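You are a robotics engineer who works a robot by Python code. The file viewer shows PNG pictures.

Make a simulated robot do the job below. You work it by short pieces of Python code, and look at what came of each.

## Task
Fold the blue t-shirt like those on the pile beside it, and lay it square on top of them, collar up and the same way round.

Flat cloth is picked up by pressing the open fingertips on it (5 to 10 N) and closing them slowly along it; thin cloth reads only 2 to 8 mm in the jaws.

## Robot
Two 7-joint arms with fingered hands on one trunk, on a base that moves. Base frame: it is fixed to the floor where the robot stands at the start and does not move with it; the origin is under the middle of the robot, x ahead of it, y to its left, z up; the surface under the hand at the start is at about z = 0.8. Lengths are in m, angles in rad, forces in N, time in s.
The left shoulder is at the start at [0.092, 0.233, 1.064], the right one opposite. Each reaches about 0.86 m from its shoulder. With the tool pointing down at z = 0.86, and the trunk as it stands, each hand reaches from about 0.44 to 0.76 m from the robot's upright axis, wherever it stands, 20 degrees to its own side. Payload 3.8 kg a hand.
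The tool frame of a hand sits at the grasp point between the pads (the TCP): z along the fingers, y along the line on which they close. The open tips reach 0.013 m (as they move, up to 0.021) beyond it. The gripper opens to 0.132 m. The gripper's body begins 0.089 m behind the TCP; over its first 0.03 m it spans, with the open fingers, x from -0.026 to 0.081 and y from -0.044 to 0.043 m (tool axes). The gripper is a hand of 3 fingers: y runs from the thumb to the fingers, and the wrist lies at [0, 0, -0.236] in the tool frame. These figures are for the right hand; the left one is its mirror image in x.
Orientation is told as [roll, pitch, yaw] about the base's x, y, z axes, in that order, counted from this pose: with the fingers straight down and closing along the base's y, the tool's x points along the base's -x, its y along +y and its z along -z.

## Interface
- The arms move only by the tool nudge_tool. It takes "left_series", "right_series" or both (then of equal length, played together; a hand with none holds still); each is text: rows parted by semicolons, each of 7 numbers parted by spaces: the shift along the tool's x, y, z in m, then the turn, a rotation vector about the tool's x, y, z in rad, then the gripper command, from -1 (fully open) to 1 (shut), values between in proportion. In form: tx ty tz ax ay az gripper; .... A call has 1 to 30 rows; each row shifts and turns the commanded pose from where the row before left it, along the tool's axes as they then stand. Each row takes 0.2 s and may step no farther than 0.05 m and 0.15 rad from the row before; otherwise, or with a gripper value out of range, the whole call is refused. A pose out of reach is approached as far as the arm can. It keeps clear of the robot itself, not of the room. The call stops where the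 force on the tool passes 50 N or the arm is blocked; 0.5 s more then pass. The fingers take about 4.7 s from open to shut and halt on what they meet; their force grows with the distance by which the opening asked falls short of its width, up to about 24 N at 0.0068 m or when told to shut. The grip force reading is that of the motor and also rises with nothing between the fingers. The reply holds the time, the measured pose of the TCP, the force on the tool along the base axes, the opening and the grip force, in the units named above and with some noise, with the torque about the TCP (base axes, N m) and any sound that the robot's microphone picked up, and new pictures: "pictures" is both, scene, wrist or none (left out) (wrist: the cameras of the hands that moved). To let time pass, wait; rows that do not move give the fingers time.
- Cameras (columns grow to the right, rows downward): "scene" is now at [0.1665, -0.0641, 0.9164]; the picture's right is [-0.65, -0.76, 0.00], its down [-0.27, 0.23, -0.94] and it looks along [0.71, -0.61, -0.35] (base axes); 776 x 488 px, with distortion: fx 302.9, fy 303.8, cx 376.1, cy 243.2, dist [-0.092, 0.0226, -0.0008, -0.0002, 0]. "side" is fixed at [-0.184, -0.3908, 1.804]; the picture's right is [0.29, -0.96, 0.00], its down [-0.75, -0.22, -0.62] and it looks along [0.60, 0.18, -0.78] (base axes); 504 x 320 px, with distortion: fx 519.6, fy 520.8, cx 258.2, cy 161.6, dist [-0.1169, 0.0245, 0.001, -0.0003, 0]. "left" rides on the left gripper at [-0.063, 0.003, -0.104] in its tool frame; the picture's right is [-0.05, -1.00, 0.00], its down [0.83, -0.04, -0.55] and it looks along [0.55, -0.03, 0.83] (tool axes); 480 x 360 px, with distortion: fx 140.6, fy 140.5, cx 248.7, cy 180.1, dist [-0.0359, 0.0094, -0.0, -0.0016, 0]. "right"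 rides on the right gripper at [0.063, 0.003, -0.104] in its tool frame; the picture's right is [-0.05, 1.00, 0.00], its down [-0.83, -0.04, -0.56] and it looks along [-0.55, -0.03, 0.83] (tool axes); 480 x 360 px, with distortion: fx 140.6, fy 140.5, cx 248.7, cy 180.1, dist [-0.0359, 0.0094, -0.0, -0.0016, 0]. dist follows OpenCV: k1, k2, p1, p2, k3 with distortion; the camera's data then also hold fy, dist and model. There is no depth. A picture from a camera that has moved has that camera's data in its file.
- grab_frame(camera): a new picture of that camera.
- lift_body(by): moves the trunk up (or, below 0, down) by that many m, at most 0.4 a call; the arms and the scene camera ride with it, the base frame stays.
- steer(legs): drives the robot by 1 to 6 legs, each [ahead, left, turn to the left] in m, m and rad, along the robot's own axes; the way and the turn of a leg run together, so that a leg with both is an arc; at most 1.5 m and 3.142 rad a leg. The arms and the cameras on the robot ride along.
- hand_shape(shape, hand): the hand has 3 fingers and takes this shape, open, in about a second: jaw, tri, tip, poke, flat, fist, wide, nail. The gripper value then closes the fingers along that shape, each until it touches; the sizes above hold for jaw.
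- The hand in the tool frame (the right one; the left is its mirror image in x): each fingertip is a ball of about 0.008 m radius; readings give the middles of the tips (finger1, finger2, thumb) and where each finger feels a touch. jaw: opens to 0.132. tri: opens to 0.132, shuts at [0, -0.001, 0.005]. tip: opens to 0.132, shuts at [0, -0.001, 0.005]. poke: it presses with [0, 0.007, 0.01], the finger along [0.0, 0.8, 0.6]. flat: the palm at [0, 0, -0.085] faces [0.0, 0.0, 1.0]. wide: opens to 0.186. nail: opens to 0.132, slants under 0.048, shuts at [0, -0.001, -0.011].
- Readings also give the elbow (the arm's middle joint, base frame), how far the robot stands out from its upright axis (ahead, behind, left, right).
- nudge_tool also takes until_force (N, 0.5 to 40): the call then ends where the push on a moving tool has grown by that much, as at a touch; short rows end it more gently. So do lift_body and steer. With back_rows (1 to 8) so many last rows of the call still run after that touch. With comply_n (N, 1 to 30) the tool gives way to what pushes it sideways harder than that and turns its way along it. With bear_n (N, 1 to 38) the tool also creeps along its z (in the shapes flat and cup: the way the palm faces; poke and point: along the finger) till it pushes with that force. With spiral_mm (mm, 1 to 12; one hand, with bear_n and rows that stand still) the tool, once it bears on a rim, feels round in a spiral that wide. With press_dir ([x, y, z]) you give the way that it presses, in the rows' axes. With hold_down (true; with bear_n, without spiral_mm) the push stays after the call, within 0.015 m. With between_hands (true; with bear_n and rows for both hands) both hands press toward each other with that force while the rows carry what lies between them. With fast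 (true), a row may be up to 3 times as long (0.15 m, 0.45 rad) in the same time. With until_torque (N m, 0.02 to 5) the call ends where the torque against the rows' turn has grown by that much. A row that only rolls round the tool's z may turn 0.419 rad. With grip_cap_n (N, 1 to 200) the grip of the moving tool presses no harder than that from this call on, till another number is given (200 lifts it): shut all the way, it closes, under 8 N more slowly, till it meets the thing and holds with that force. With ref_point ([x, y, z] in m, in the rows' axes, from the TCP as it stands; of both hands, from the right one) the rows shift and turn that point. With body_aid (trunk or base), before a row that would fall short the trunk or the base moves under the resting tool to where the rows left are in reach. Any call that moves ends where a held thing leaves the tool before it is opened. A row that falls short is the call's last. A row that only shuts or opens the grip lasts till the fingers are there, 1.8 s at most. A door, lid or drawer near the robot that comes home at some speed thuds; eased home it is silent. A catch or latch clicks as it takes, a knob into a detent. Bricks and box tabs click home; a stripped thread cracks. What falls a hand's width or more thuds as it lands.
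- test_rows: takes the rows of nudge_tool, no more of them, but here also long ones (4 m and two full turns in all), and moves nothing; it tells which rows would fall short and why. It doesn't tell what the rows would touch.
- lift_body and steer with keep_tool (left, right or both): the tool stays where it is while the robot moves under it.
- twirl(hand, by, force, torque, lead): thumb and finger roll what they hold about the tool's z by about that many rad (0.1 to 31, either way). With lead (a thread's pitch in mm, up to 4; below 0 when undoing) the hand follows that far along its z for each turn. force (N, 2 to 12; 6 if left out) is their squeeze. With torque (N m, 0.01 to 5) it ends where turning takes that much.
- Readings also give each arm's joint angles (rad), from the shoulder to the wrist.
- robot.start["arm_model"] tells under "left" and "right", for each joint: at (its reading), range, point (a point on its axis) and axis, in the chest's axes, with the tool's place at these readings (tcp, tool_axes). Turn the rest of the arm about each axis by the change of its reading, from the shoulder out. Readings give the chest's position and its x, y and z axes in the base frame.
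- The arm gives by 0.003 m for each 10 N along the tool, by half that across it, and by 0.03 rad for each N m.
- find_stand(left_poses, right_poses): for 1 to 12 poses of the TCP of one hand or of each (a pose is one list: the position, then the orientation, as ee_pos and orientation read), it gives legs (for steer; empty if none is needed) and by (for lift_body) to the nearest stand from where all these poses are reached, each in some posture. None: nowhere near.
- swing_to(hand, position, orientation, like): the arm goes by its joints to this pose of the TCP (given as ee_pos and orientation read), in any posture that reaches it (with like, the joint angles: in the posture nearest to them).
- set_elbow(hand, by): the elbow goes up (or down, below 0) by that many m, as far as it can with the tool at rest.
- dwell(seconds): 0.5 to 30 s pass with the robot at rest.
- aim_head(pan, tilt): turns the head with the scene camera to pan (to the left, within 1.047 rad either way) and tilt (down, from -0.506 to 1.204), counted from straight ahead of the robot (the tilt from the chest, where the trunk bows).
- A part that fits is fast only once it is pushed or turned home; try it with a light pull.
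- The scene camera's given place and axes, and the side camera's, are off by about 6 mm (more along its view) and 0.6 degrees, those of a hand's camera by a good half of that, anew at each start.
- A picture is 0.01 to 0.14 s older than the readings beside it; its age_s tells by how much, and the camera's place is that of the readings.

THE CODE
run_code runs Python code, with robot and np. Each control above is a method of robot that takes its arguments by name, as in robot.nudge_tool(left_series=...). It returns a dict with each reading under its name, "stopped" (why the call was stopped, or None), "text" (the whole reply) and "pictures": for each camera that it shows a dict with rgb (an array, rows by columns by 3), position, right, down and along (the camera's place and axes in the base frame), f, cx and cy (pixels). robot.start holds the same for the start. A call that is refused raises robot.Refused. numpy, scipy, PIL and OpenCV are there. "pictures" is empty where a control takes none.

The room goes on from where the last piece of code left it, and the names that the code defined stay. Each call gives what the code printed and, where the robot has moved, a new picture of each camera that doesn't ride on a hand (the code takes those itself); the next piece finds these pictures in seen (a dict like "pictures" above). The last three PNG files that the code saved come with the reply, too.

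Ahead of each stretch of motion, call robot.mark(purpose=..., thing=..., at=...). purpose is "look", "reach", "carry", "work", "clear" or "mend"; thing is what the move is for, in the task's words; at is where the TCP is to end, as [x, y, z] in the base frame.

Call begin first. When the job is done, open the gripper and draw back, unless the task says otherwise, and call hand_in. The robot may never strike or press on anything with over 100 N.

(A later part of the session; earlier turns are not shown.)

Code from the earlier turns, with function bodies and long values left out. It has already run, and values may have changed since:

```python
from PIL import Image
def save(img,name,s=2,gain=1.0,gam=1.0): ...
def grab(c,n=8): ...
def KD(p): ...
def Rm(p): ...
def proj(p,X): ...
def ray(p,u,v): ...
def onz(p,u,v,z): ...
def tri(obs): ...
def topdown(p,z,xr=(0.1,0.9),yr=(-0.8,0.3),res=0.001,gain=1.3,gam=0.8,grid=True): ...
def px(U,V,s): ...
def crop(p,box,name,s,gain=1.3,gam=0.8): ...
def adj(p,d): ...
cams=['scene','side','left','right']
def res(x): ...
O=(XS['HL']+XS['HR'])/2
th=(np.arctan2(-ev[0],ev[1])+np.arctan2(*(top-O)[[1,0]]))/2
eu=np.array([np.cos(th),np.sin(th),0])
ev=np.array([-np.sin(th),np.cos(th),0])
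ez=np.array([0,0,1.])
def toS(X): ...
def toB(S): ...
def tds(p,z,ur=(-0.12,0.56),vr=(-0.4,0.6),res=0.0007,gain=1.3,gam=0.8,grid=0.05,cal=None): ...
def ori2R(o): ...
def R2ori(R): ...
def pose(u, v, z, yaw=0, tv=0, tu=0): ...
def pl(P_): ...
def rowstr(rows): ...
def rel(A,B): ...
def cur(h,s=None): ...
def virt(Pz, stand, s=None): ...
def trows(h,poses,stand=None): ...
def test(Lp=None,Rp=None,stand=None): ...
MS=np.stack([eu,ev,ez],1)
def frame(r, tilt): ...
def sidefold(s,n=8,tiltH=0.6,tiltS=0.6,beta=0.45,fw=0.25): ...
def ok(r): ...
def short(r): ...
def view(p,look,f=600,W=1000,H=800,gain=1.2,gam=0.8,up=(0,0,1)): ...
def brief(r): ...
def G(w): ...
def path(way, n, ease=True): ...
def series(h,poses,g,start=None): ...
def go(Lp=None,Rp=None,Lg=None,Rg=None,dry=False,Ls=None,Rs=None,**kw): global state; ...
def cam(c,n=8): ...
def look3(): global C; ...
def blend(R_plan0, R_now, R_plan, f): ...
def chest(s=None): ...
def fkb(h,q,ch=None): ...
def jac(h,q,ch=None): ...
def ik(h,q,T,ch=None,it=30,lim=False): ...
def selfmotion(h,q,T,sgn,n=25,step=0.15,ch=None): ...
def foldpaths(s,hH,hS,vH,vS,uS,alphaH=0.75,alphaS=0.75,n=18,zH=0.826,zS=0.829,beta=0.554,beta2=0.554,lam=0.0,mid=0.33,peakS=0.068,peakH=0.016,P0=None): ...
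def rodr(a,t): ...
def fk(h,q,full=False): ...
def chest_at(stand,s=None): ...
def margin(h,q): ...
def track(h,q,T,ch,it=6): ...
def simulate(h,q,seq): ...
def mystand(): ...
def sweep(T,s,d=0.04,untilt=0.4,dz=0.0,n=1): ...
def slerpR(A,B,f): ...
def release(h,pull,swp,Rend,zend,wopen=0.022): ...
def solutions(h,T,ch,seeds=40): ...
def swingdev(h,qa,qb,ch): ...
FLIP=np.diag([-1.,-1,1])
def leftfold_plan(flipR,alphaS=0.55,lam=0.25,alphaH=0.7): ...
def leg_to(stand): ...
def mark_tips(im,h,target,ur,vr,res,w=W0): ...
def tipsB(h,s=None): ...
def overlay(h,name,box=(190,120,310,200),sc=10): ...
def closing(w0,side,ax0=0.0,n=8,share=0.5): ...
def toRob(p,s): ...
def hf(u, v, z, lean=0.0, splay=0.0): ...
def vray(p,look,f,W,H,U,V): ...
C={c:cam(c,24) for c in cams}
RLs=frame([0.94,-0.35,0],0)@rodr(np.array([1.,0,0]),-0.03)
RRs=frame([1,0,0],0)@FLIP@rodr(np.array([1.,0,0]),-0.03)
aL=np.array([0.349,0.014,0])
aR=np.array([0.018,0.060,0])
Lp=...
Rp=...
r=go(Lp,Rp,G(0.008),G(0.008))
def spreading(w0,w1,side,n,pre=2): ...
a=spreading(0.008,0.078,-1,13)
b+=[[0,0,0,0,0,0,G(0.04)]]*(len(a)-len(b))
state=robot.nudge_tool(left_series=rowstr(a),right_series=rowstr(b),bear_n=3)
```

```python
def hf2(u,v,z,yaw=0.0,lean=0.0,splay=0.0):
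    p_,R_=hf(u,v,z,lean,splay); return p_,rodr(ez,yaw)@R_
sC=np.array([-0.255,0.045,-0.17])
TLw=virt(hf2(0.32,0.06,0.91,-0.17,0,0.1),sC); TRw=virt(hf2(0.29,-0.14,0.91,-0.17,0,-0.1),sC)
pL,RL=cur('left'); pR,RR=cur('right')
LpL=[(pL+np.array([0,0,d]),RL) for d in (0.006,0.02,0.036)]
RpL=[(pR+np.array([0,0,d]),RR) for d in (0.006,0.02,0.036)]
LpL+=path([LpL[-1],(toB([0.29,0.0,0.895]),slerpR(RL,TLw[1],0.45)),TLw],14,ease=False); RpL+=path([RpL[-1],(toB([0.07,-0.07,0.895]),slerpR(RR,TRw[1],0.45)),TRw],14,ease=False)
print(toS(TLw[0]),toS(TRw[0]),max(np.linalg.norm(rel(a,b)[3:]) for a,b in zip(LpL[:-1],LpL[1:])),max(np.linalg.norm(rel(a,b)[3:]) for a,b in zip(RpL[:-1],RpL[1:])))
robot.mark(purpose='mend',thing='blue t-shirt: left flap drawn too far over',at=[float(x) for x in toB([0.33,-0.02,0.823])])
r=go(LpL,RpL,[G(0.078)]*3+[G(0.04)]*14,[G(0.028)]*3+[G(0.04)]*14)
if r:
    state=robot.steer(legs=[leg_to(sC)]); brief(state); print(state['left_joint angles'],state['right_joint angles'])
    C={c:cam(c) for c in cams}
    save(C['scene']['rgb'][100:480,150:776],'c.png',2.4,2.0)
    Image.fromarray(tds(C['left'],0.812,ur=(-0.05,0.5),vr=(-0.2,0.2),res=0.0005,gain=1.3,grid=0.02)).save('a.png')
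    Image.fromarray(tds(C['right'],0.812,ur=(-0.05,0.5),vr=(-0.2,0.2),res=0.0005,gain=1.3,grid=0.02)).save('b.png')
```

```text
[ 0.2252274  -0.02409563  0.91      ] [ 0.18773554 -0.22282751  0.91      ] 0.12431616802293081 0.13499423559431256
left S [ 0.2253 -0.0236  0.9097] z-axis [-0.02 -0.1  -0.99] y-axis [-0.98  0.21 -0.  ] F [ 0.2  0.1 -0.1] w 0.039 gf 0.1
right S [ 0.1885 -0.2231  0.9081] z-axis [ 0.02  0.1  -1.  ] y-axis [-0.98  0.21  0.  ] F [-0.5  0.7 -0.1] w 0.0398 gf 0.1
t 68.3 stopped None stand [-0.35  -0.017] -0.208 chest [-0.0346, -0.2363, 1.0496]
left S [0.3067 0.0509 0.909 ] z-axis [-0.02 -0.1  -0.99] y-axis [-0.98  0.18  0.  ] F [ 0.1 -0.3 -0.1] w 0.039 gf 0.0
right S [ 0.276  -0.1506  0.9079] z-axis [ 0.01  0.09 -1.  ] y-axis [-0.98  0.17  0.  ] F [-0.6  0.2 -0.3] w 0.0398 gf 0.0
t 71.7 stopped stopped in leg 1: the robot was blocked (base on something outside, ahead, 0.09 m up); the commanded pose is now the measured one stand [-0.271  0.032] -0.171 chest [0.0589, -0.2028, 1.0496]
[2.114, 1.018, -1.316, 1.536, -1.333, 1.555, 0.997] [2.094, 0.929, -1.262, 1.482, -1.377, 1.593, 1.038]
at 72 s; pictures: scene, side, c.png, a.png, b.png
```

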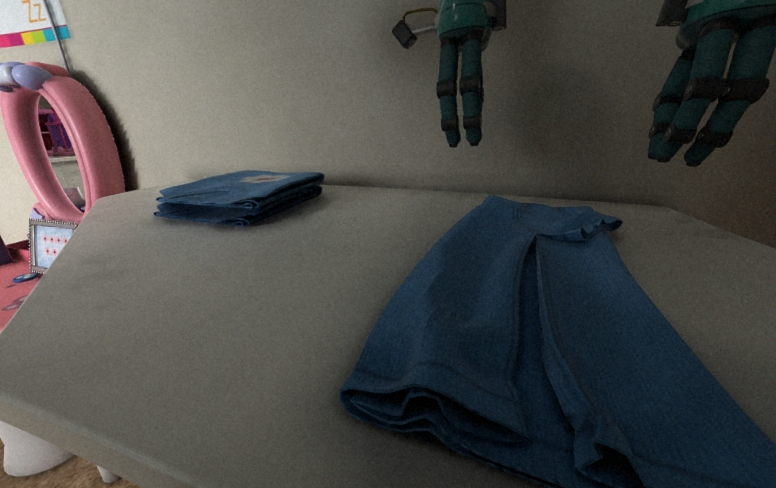

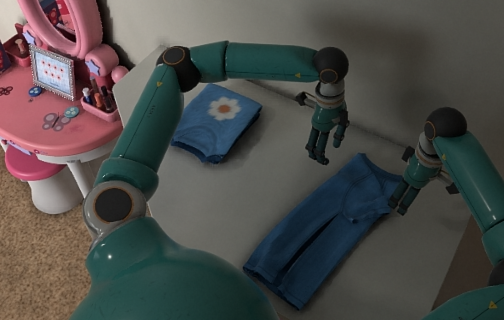

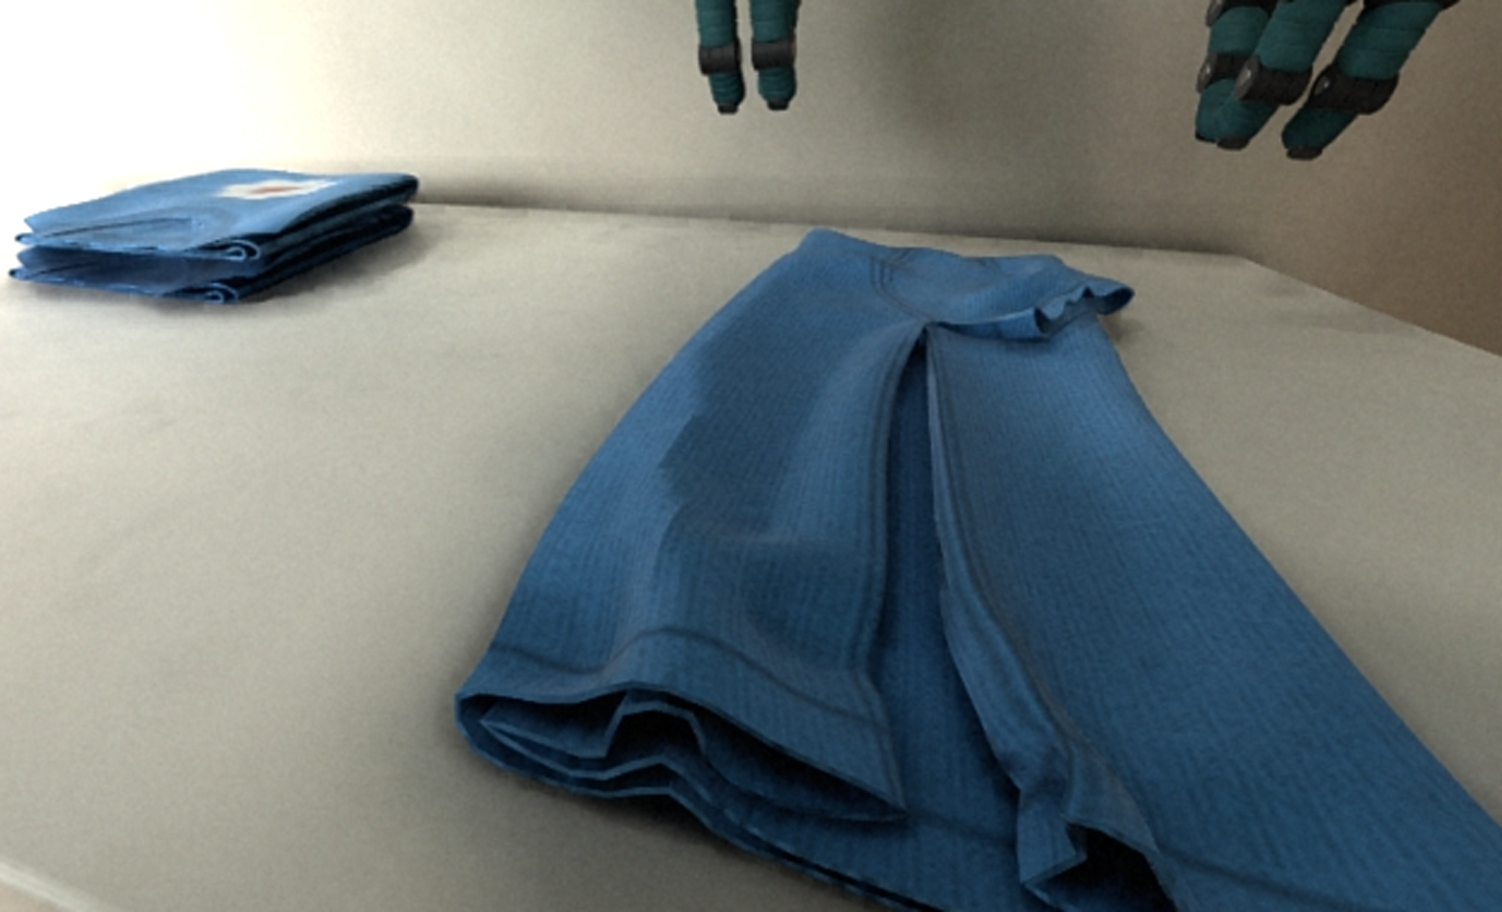

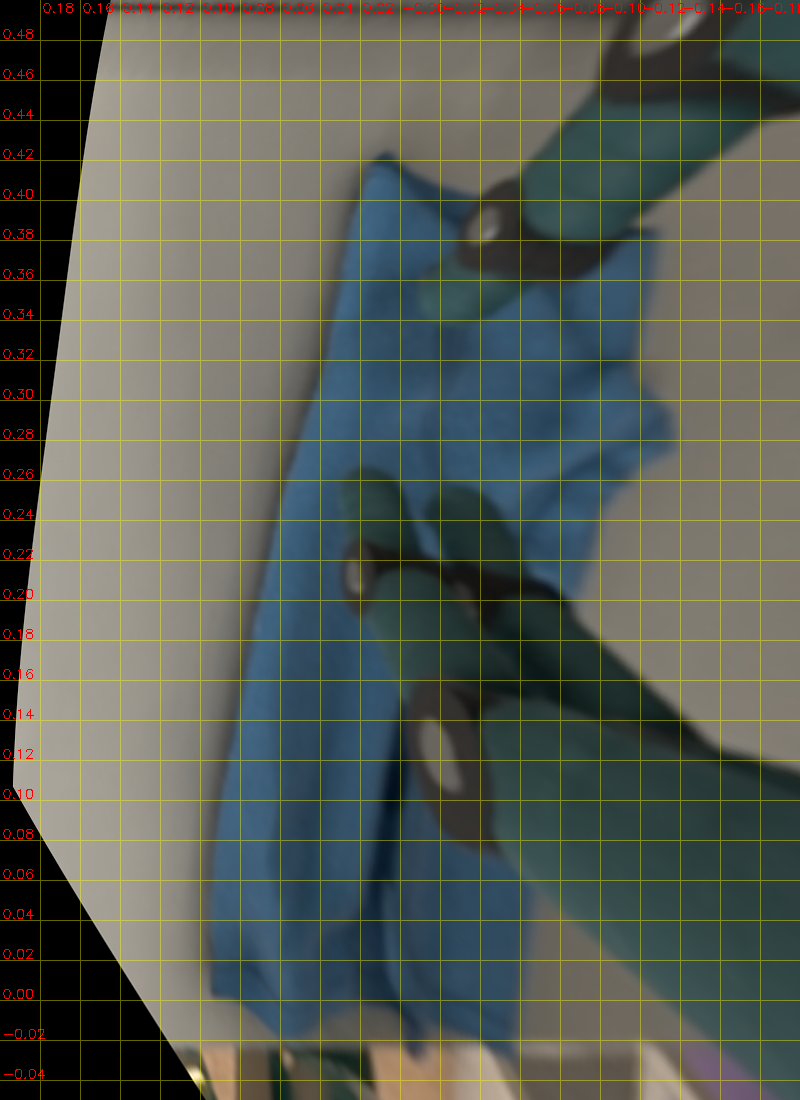

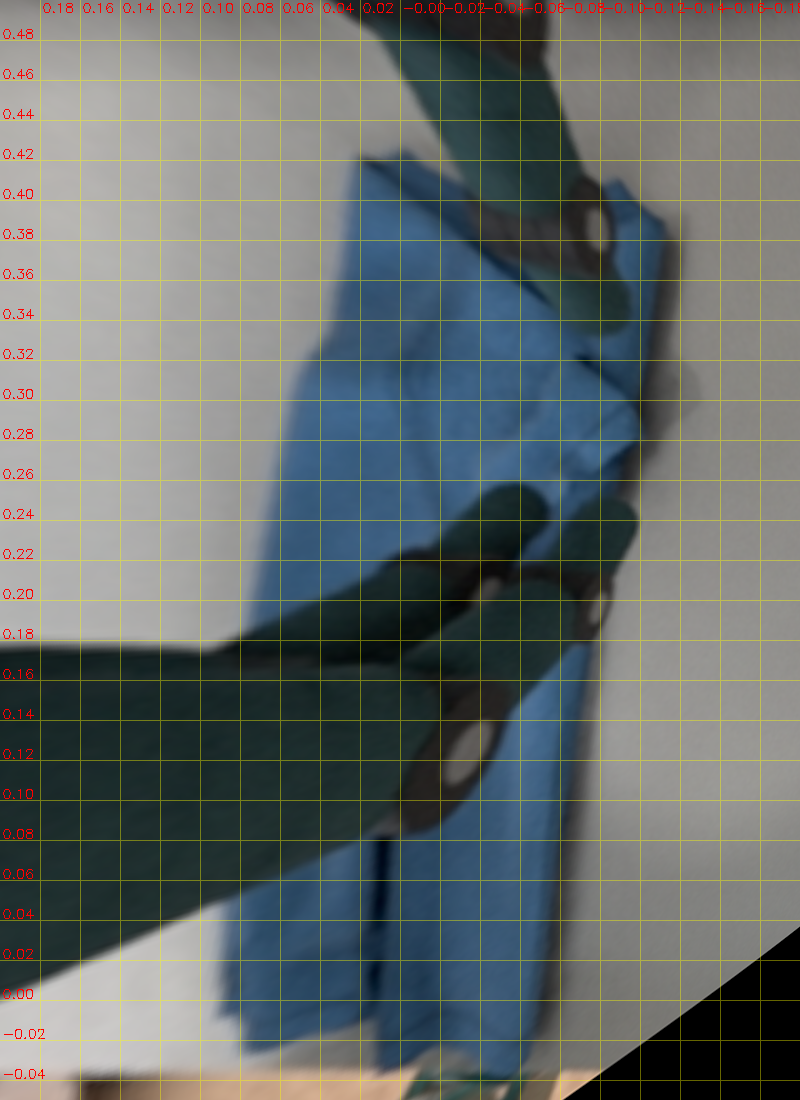

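```python
O0,eu0,ev0,th0=O.copy(),eu.copy(),ev.copy(),th
def setframe(Onew,thnew):
    global O,eu,ev,th,MS
    O=np.array([Onew[0],Onew[1],0.]); th=thnew
    eu=np.array([np.cos(th),np.sin(th),0]); ev=np.array([-np.sin(th),np.cos(th),0]); MS=np.stack([eu,ev,ez],1)
Image.fromarray(tds(C['side'],0.81,ur=(-0.06,0.52),vr=(-0.25,0.25),res=0.0006,gain=1.6)).save('a.png')
setframe(toB([-0.008,0.012,0]),th0-0.175)
Image.fromarray(tds(C['side'],0.81,ur=(-0.06,0.52),vr=(-0.2,0.2),res=0.0005,gain=1.8,grid=0.02)).save('b.png')
crop(C['scene'],(470,180,640,260),'c.png',8,2.6)
brief(state)
```

```text
left S [0.3031 0.0931 0.909 ] z-axis [-0.   -0.1  -0.99] y-axis [-1.  0.  0.] F [ 0.1 -0.3 -0.1] w 0.039 gf 0.0
right S [ 0.3079 -0.1106  0.9079] z-axis [-0.   0.1 -1. ] y-axis [-1. -0.  0.] F [-0.6  0.1 -0.3] w 0.0398 gf 0.0
t 71.7 stopped stopped in leg 1: the robot was blocked (base on something outside, ahead, 0.09 m up); the commanded pose is now the measured one stand [-0.262 -0.026] 0.004 chest [0.0589, -0.2028, 1.0496]
at 72 s; pictures: a.png, b.png, c.png
```

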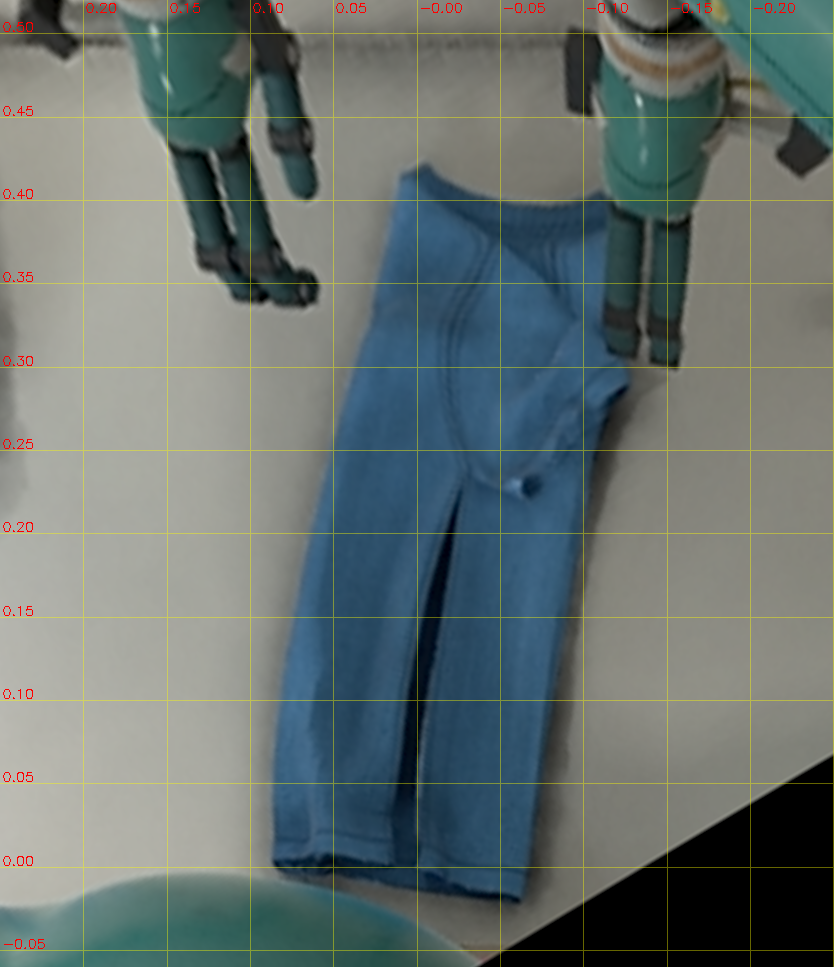

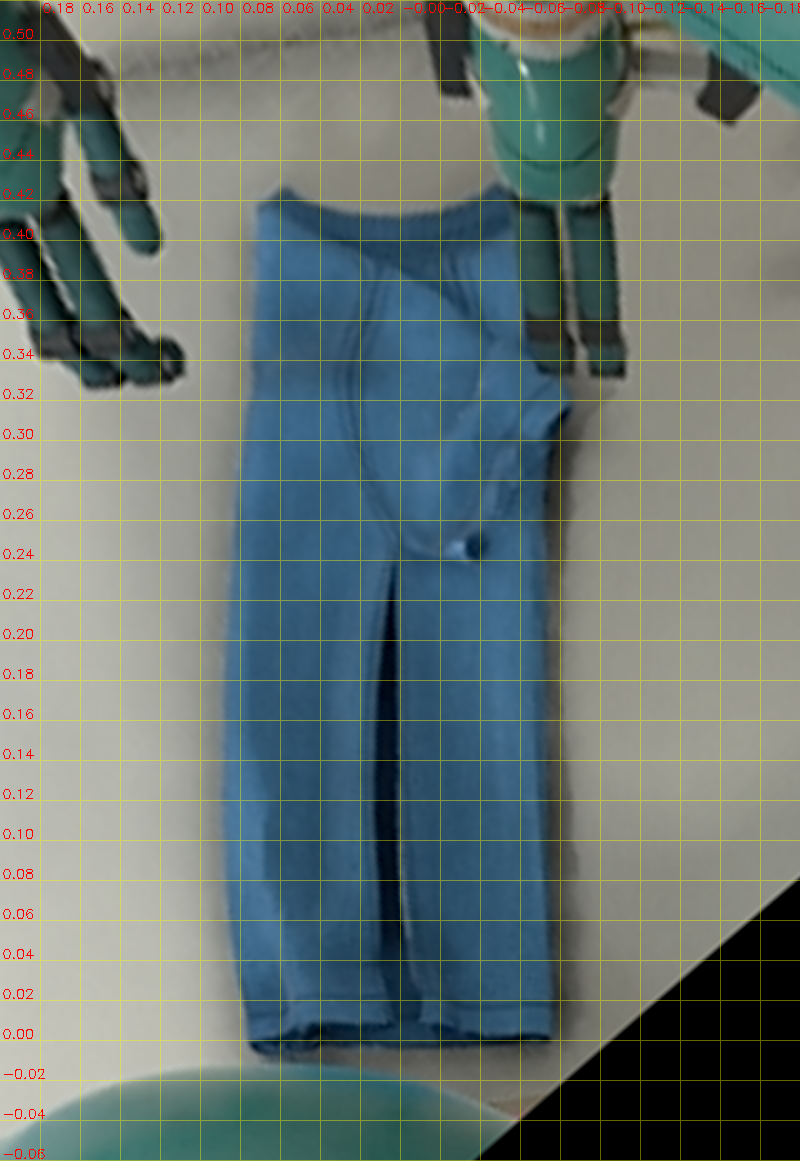

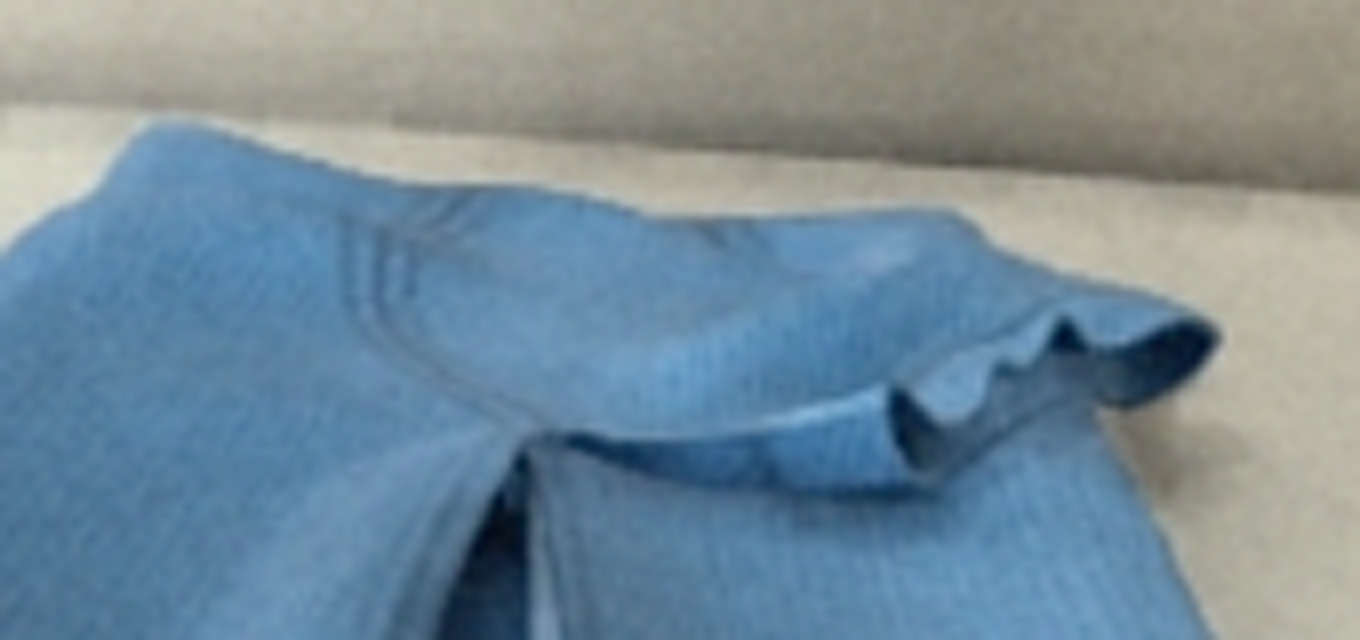

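```python
TRa=hf(0.296,-0.046,0.826,-0.015,-0.1); TLa=hf(0.312,0.012,0.831,-0.07,0.33)
up=lambda T,d:(T[0]+np.array([0,0,d]),T[1])
Rp=path([cur('right'),up(TRa,0.05),TRa],18); Lp=path([cur('left'),(TLa[0]+0.02*ev+0.035*ez,TLa[1]),TLa],18)
print(short(test(Lp=Lp+[(TLa[0]+0.04*ev,TLa[1])],Rp=Rp+[TRa])))
t=go(Lp,Rp,G(0.05),-1,dry=True)
```

```text
OK
TEST every row is in reach
left fingertips at the last pose, as now bent (base frame): [[0.529, -0.37, 0.825], [0.52, -0.391, 0.832], [0.576, -0.405, 0.826]]
right fingertips at the last pose, as now bent (base frame): [[0.481, -0.436, 0.82], [0.491, -0.414, 0.823], [0.538, -0.449, 0.822]]
at 72 s; pictures: scene, side
```

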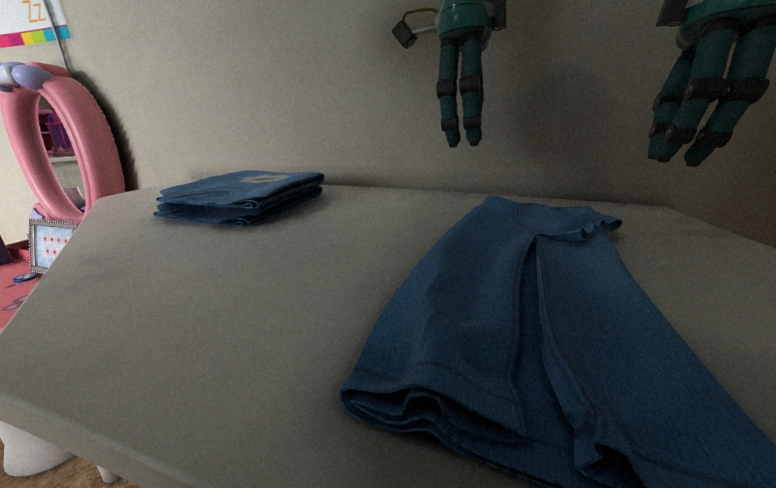

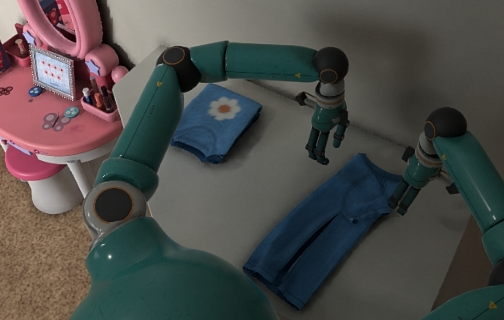

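```python
Rp=path([cur('right'),up(TRa,0.05),TRa],21); Lp=path([cur('left'),(TLa[0]+0.02*ev+0.035*ez,TLa[1]),TLa],21)
robot.mark(purpose='mend',thing='blue t-shirt: left flap drawn too far over',at=[float(x) for x in TLa[0]])
r=go(Lp,Rp,G(0.05),-1)
if r and not r['stopped']:
    state=robot.nudge_tool(right_series=rowstr([[0,0,0,0,0,0,-1]]*5),bear_n=5,hold_down=True); brief(state)
def look4():
    global C
    C={c:cam(c) for c in cams}
    save(C['left']['rgb'][20:300,50:450],'a.png',3,1.4)
    save(C['right']['rgb'][20:300,50:450],'b.png',3,1.4)
    save(C['scene']['rgb'][100:400,330:750],'c.png',3.5,2.2)
look4()
```

```text
left S [0.312  0.012  0.8311] z-axis [-0.07 -0.32 -0.95] y-axis [-1.    0.03  0.07] F [ 0.3  0.1 -0.1] w 0.0494 gf 0.1
right S [ 0.2963 -0.0462  0.826 ] z-axis [-0.01  0.1  -0.99] y-axis [-1.    0.    0.01] F [-0.4  0.5 -0.2] w 0.1316 gf 0.1
t 76.4 stopped None stand [-0.26  -0.022] 0.004 chest [0.0587, -0.2028, 1.0497]
left S [0.3119 0.0121 0.8313] z-axis [-0.07 -0.32 -0.95] y-axis [-1.    0.03  0.07] F [0.2 0.1 0.1] w 0.0494 gf 0.0
right S [ 0.297  -0.0461  0.8222] z-axis [-0.01  0.1  -0.99] y-axis [-1.    0.    0.01] F [0.5 0.2 4. ] w 0.1308 gf 0.1
t 77.8 stopped None stand [-0.26  -0.022] 0.005 chest [0.0587, -0.2028, 1.0497]
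at 78 s; pictures: scene, side, a.png, b.png, c.png
```

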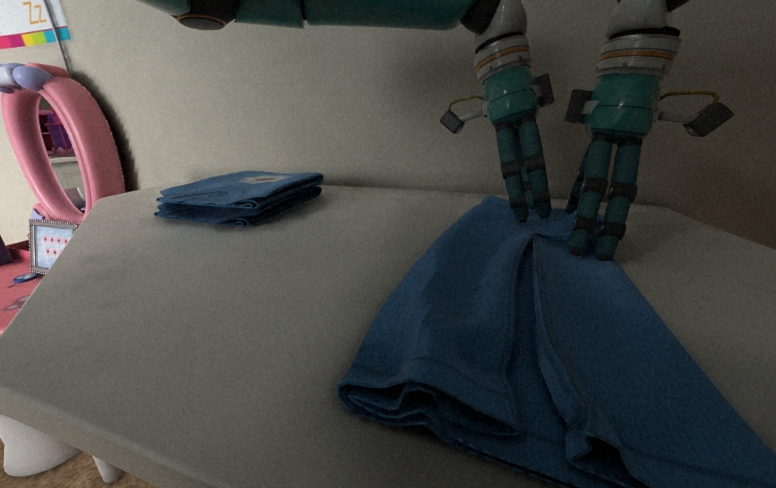

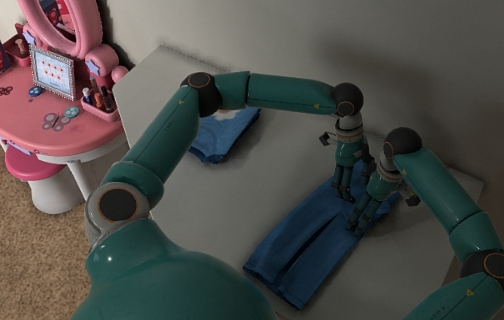

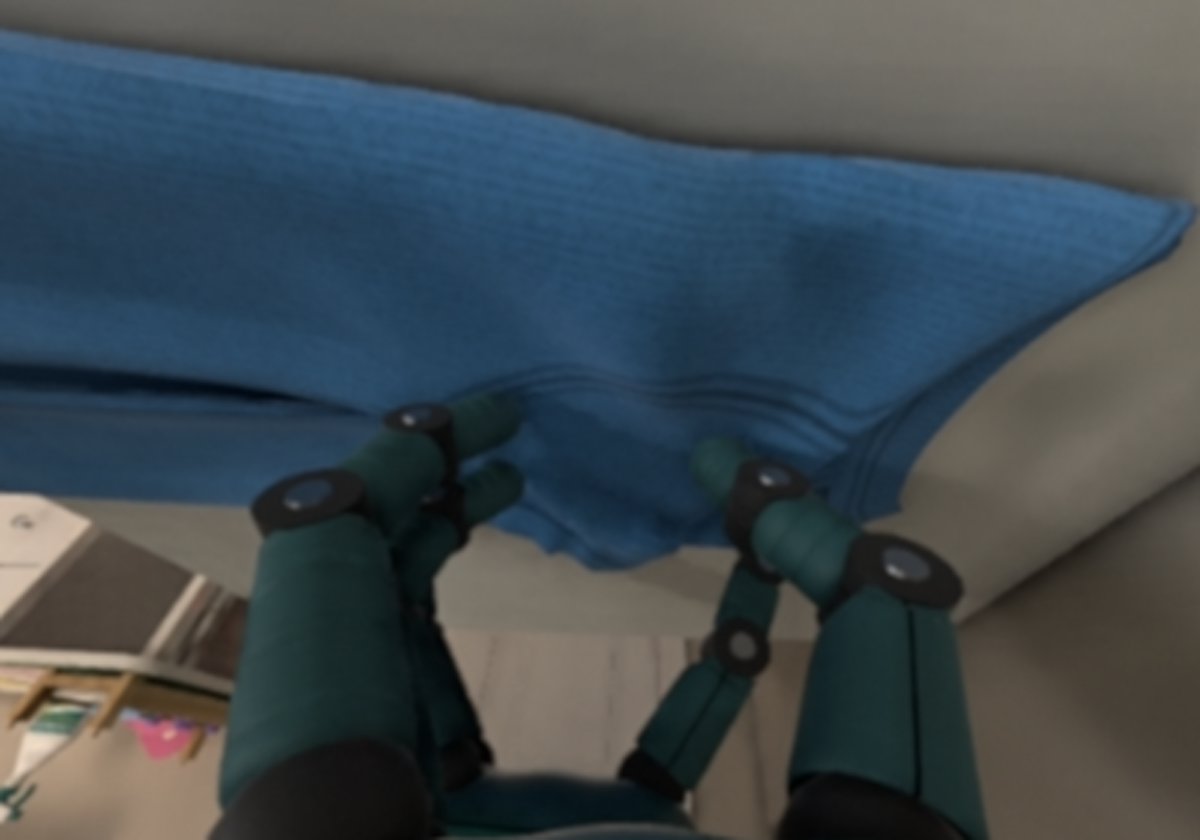

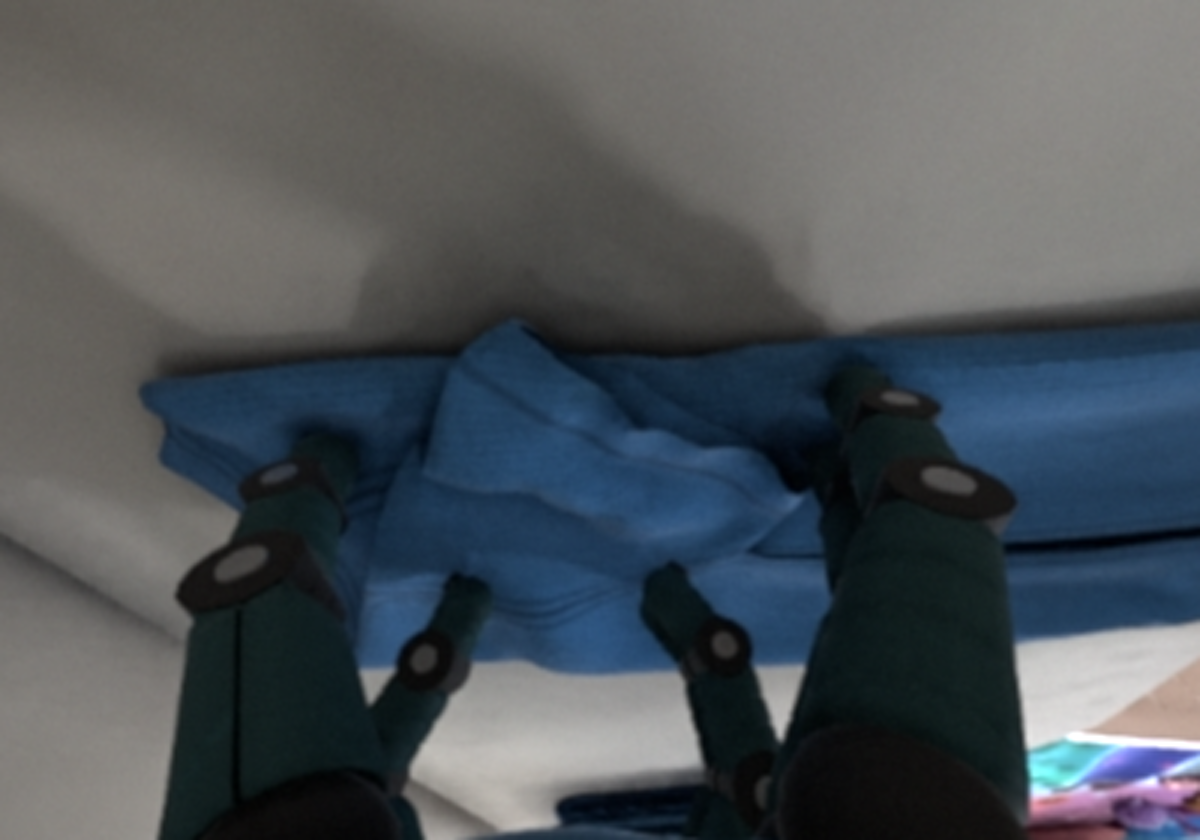

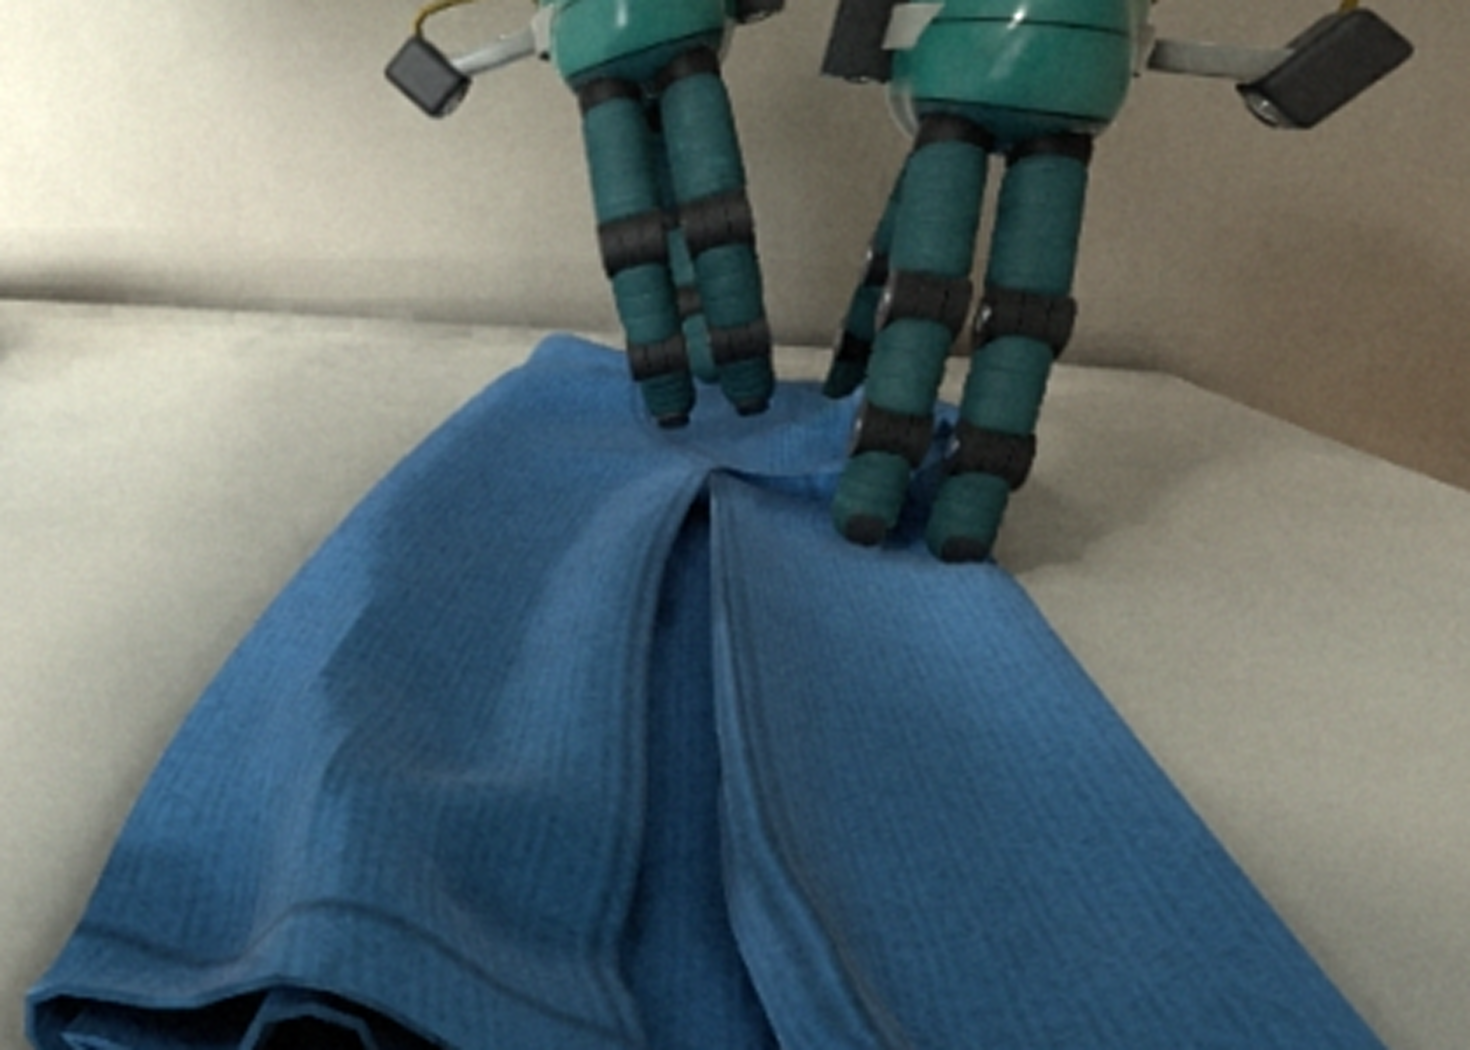

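```python
pL,RL=cur('left')
Lp=[(pL+np.array([0,0,-d]),RL) for d in (0.004,0.007,0.009)]
r=go(Lp,None,G(0.05),until_force=1.2)
pL,RL=cur('left')
Lp=[(pL+d*ev,RL) for d in (0.004,0.009,0.014,0.019,0.022)]
robot.mark(purpose='mend',thing='blue t-shirt: slide the left flap back',at=[float(x) for x in pL+0.038*ev])
r=go(Lp,None,G(0.05))
look4()
```

```text
left S [0.3113 0.0118 0.8232] z-axis [-0.07 -0.32 -0.95] y-axis [-1.    0.03  0.07] F [0.4 0.1 0.5] w 0.0494 gf 0.0
right S [ 0.2972 -0.0461  0.8222] z-axis [-0.01  0.1  -0.99] y-axis [-1.    0.    0.01] F [-0.1 -0.3  5.2] w 0.131 gf 0.0
t 78.7 stopped None stand [-0.26  -0.022] 0.004 chest [0.0584, -0.2027, 1.0497]
left S [0.3118 0.0331 0.8225] z-axis [-0.07 -0.32 -0.95] y-axis [-1.    0.03  0.07] F [-0.  -0.2  0.2] w 0.0496 gf 0.0
right S [ 0.2972 -0.046   0.8226] z-axis [-0.01  0.1  -0.99] y-axis [-1.    0.    0.01] F [-0.4 -0.1  4. ] w 0.131 gf 0.1
t 80.2 stopped None stand [-0.26  -0.022] 0.005 chest [0.0586, -0.2028, 1.0497]
at 80 s; pictures: scene, side, a.png, b.png, c.png
```

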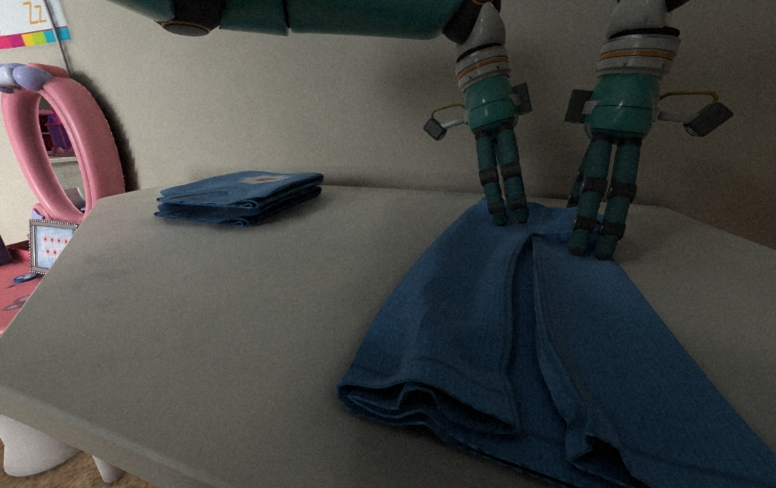

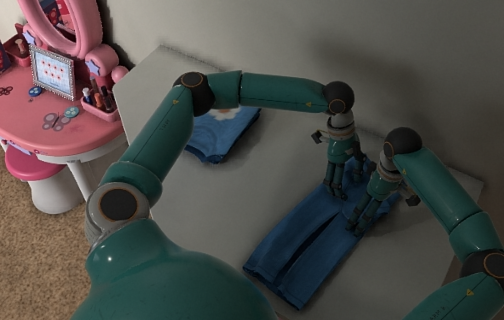

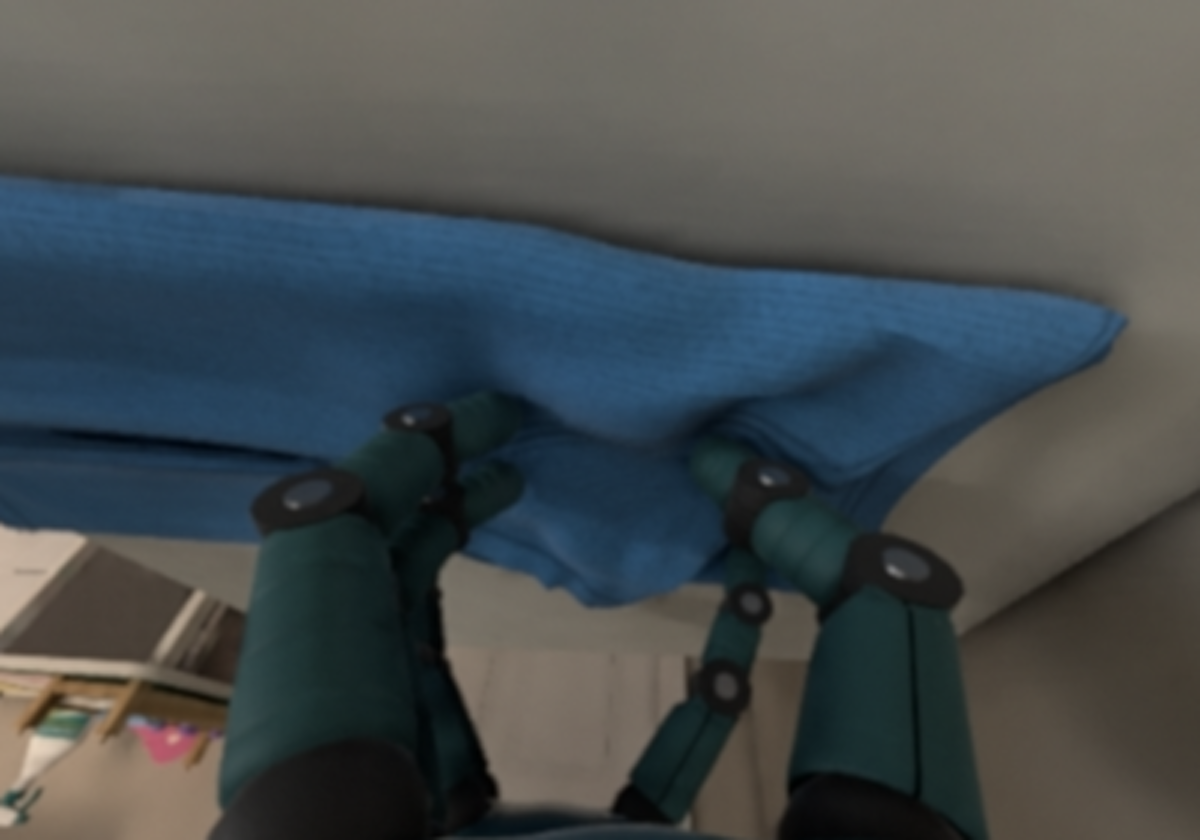

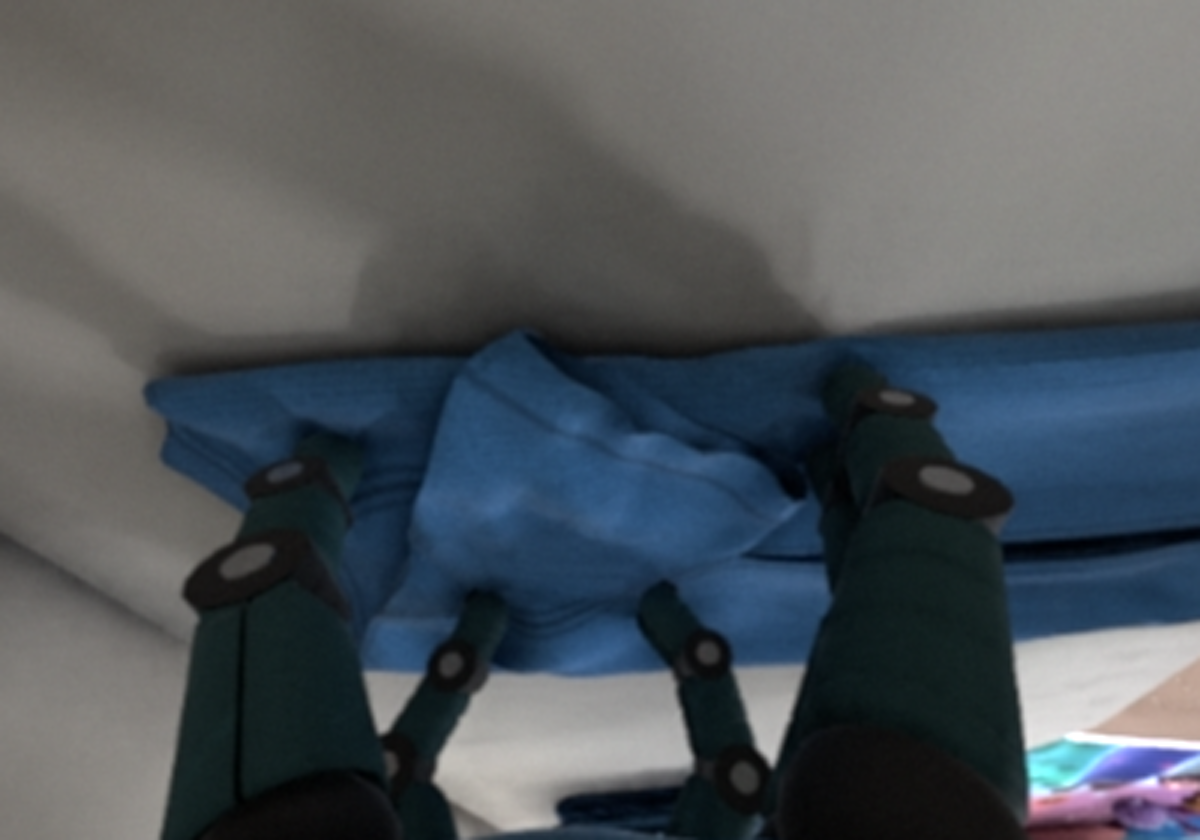

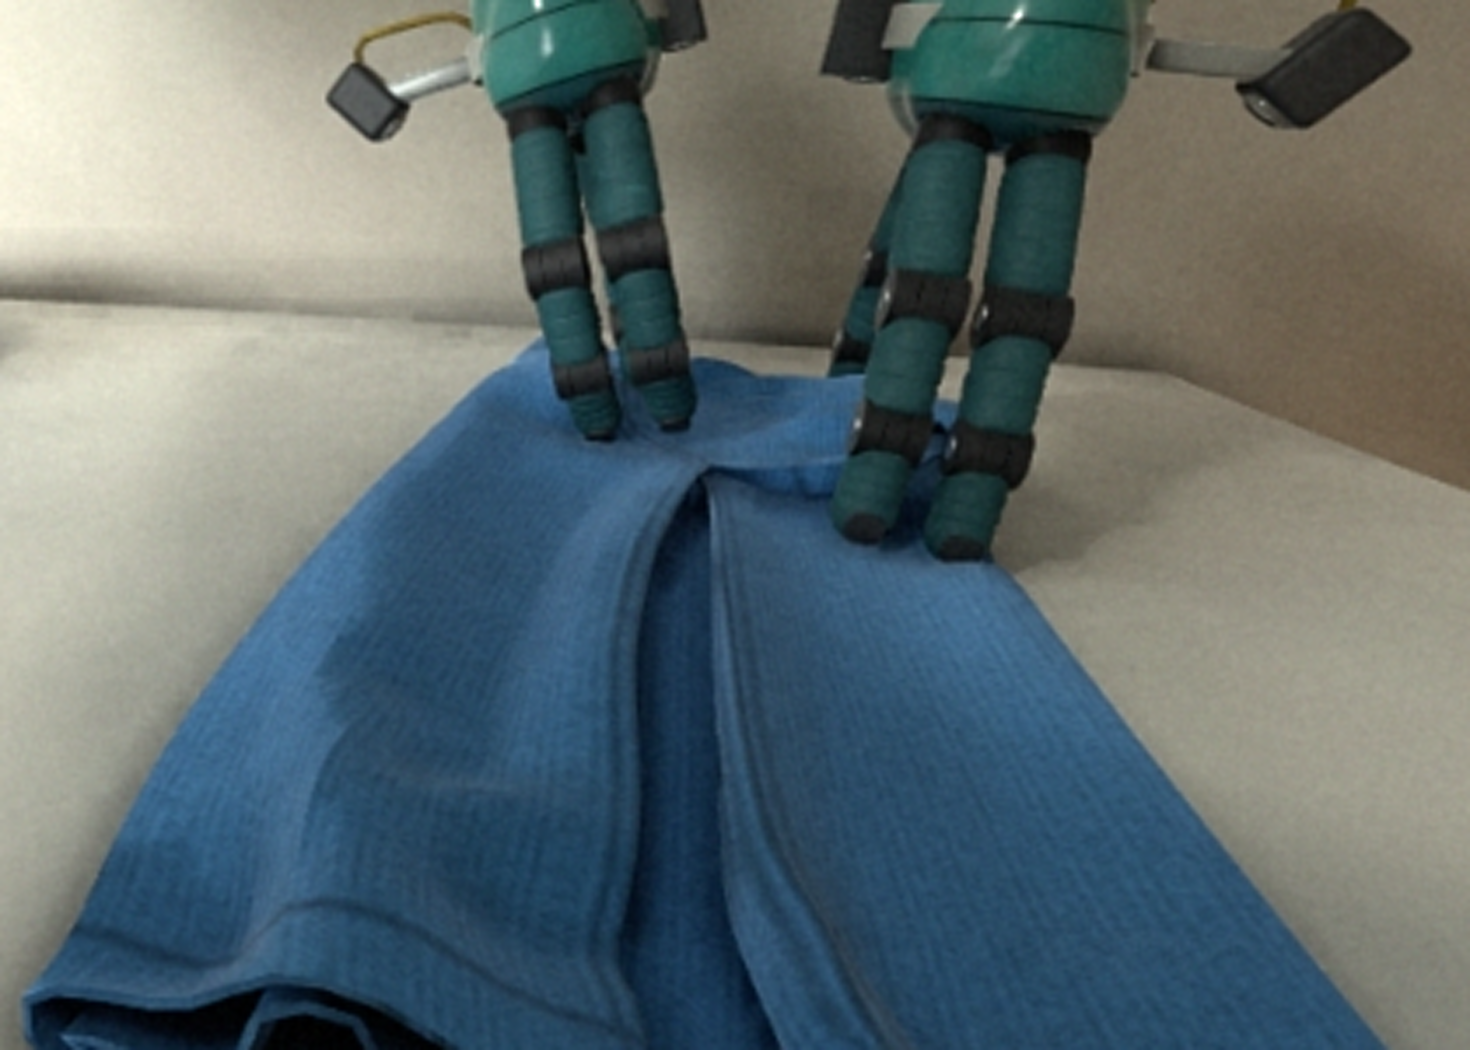

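```python
a=tds(C['left'],0.812,ur=(0.15,0.47),vr=(-0.12,0.14),res=0.0005,gain=1.5,grid=0.02)
pL,RL=cur('left')
Lp=[(pL+d*ev,RL) for d in (0,0,0,0,0,0.003,0.008,0.013,0.018,0.021)]
r=go(Lp,None,G(0.05),bear_n=2)
look4()
b=tds(C['left'],0.812,ur=(0.15,0.47),vr=(-0.12,0.14),res=0.0005,gain=1.5,grid=0.02)
Image.fromarray(np.hstack([a,b])).save('a.png')
```

```text
left S [0.3119 0.0506 0.8196] z-axis [-0.07 -0.32 -0.94] y-axis [-1.    0.03  0.06] F [ 0.4 -2.8  4.2] w 0.05 gf 0.0
right S [ 0.2967 -0.0457  0.8228] z-axis [-0.01  0.1  -0.99] y-axis [-1.    0.    0.01] F [0.6 0.9 4.6] w 0.1316 gf 0.1
t 82.6 stopped None stand [-0.26  -0.022] 0.004 chest [0.0581, -0.2027, 1.0496]
at 84 s; pictures: scene, side, b.png, c.png, a.png
```

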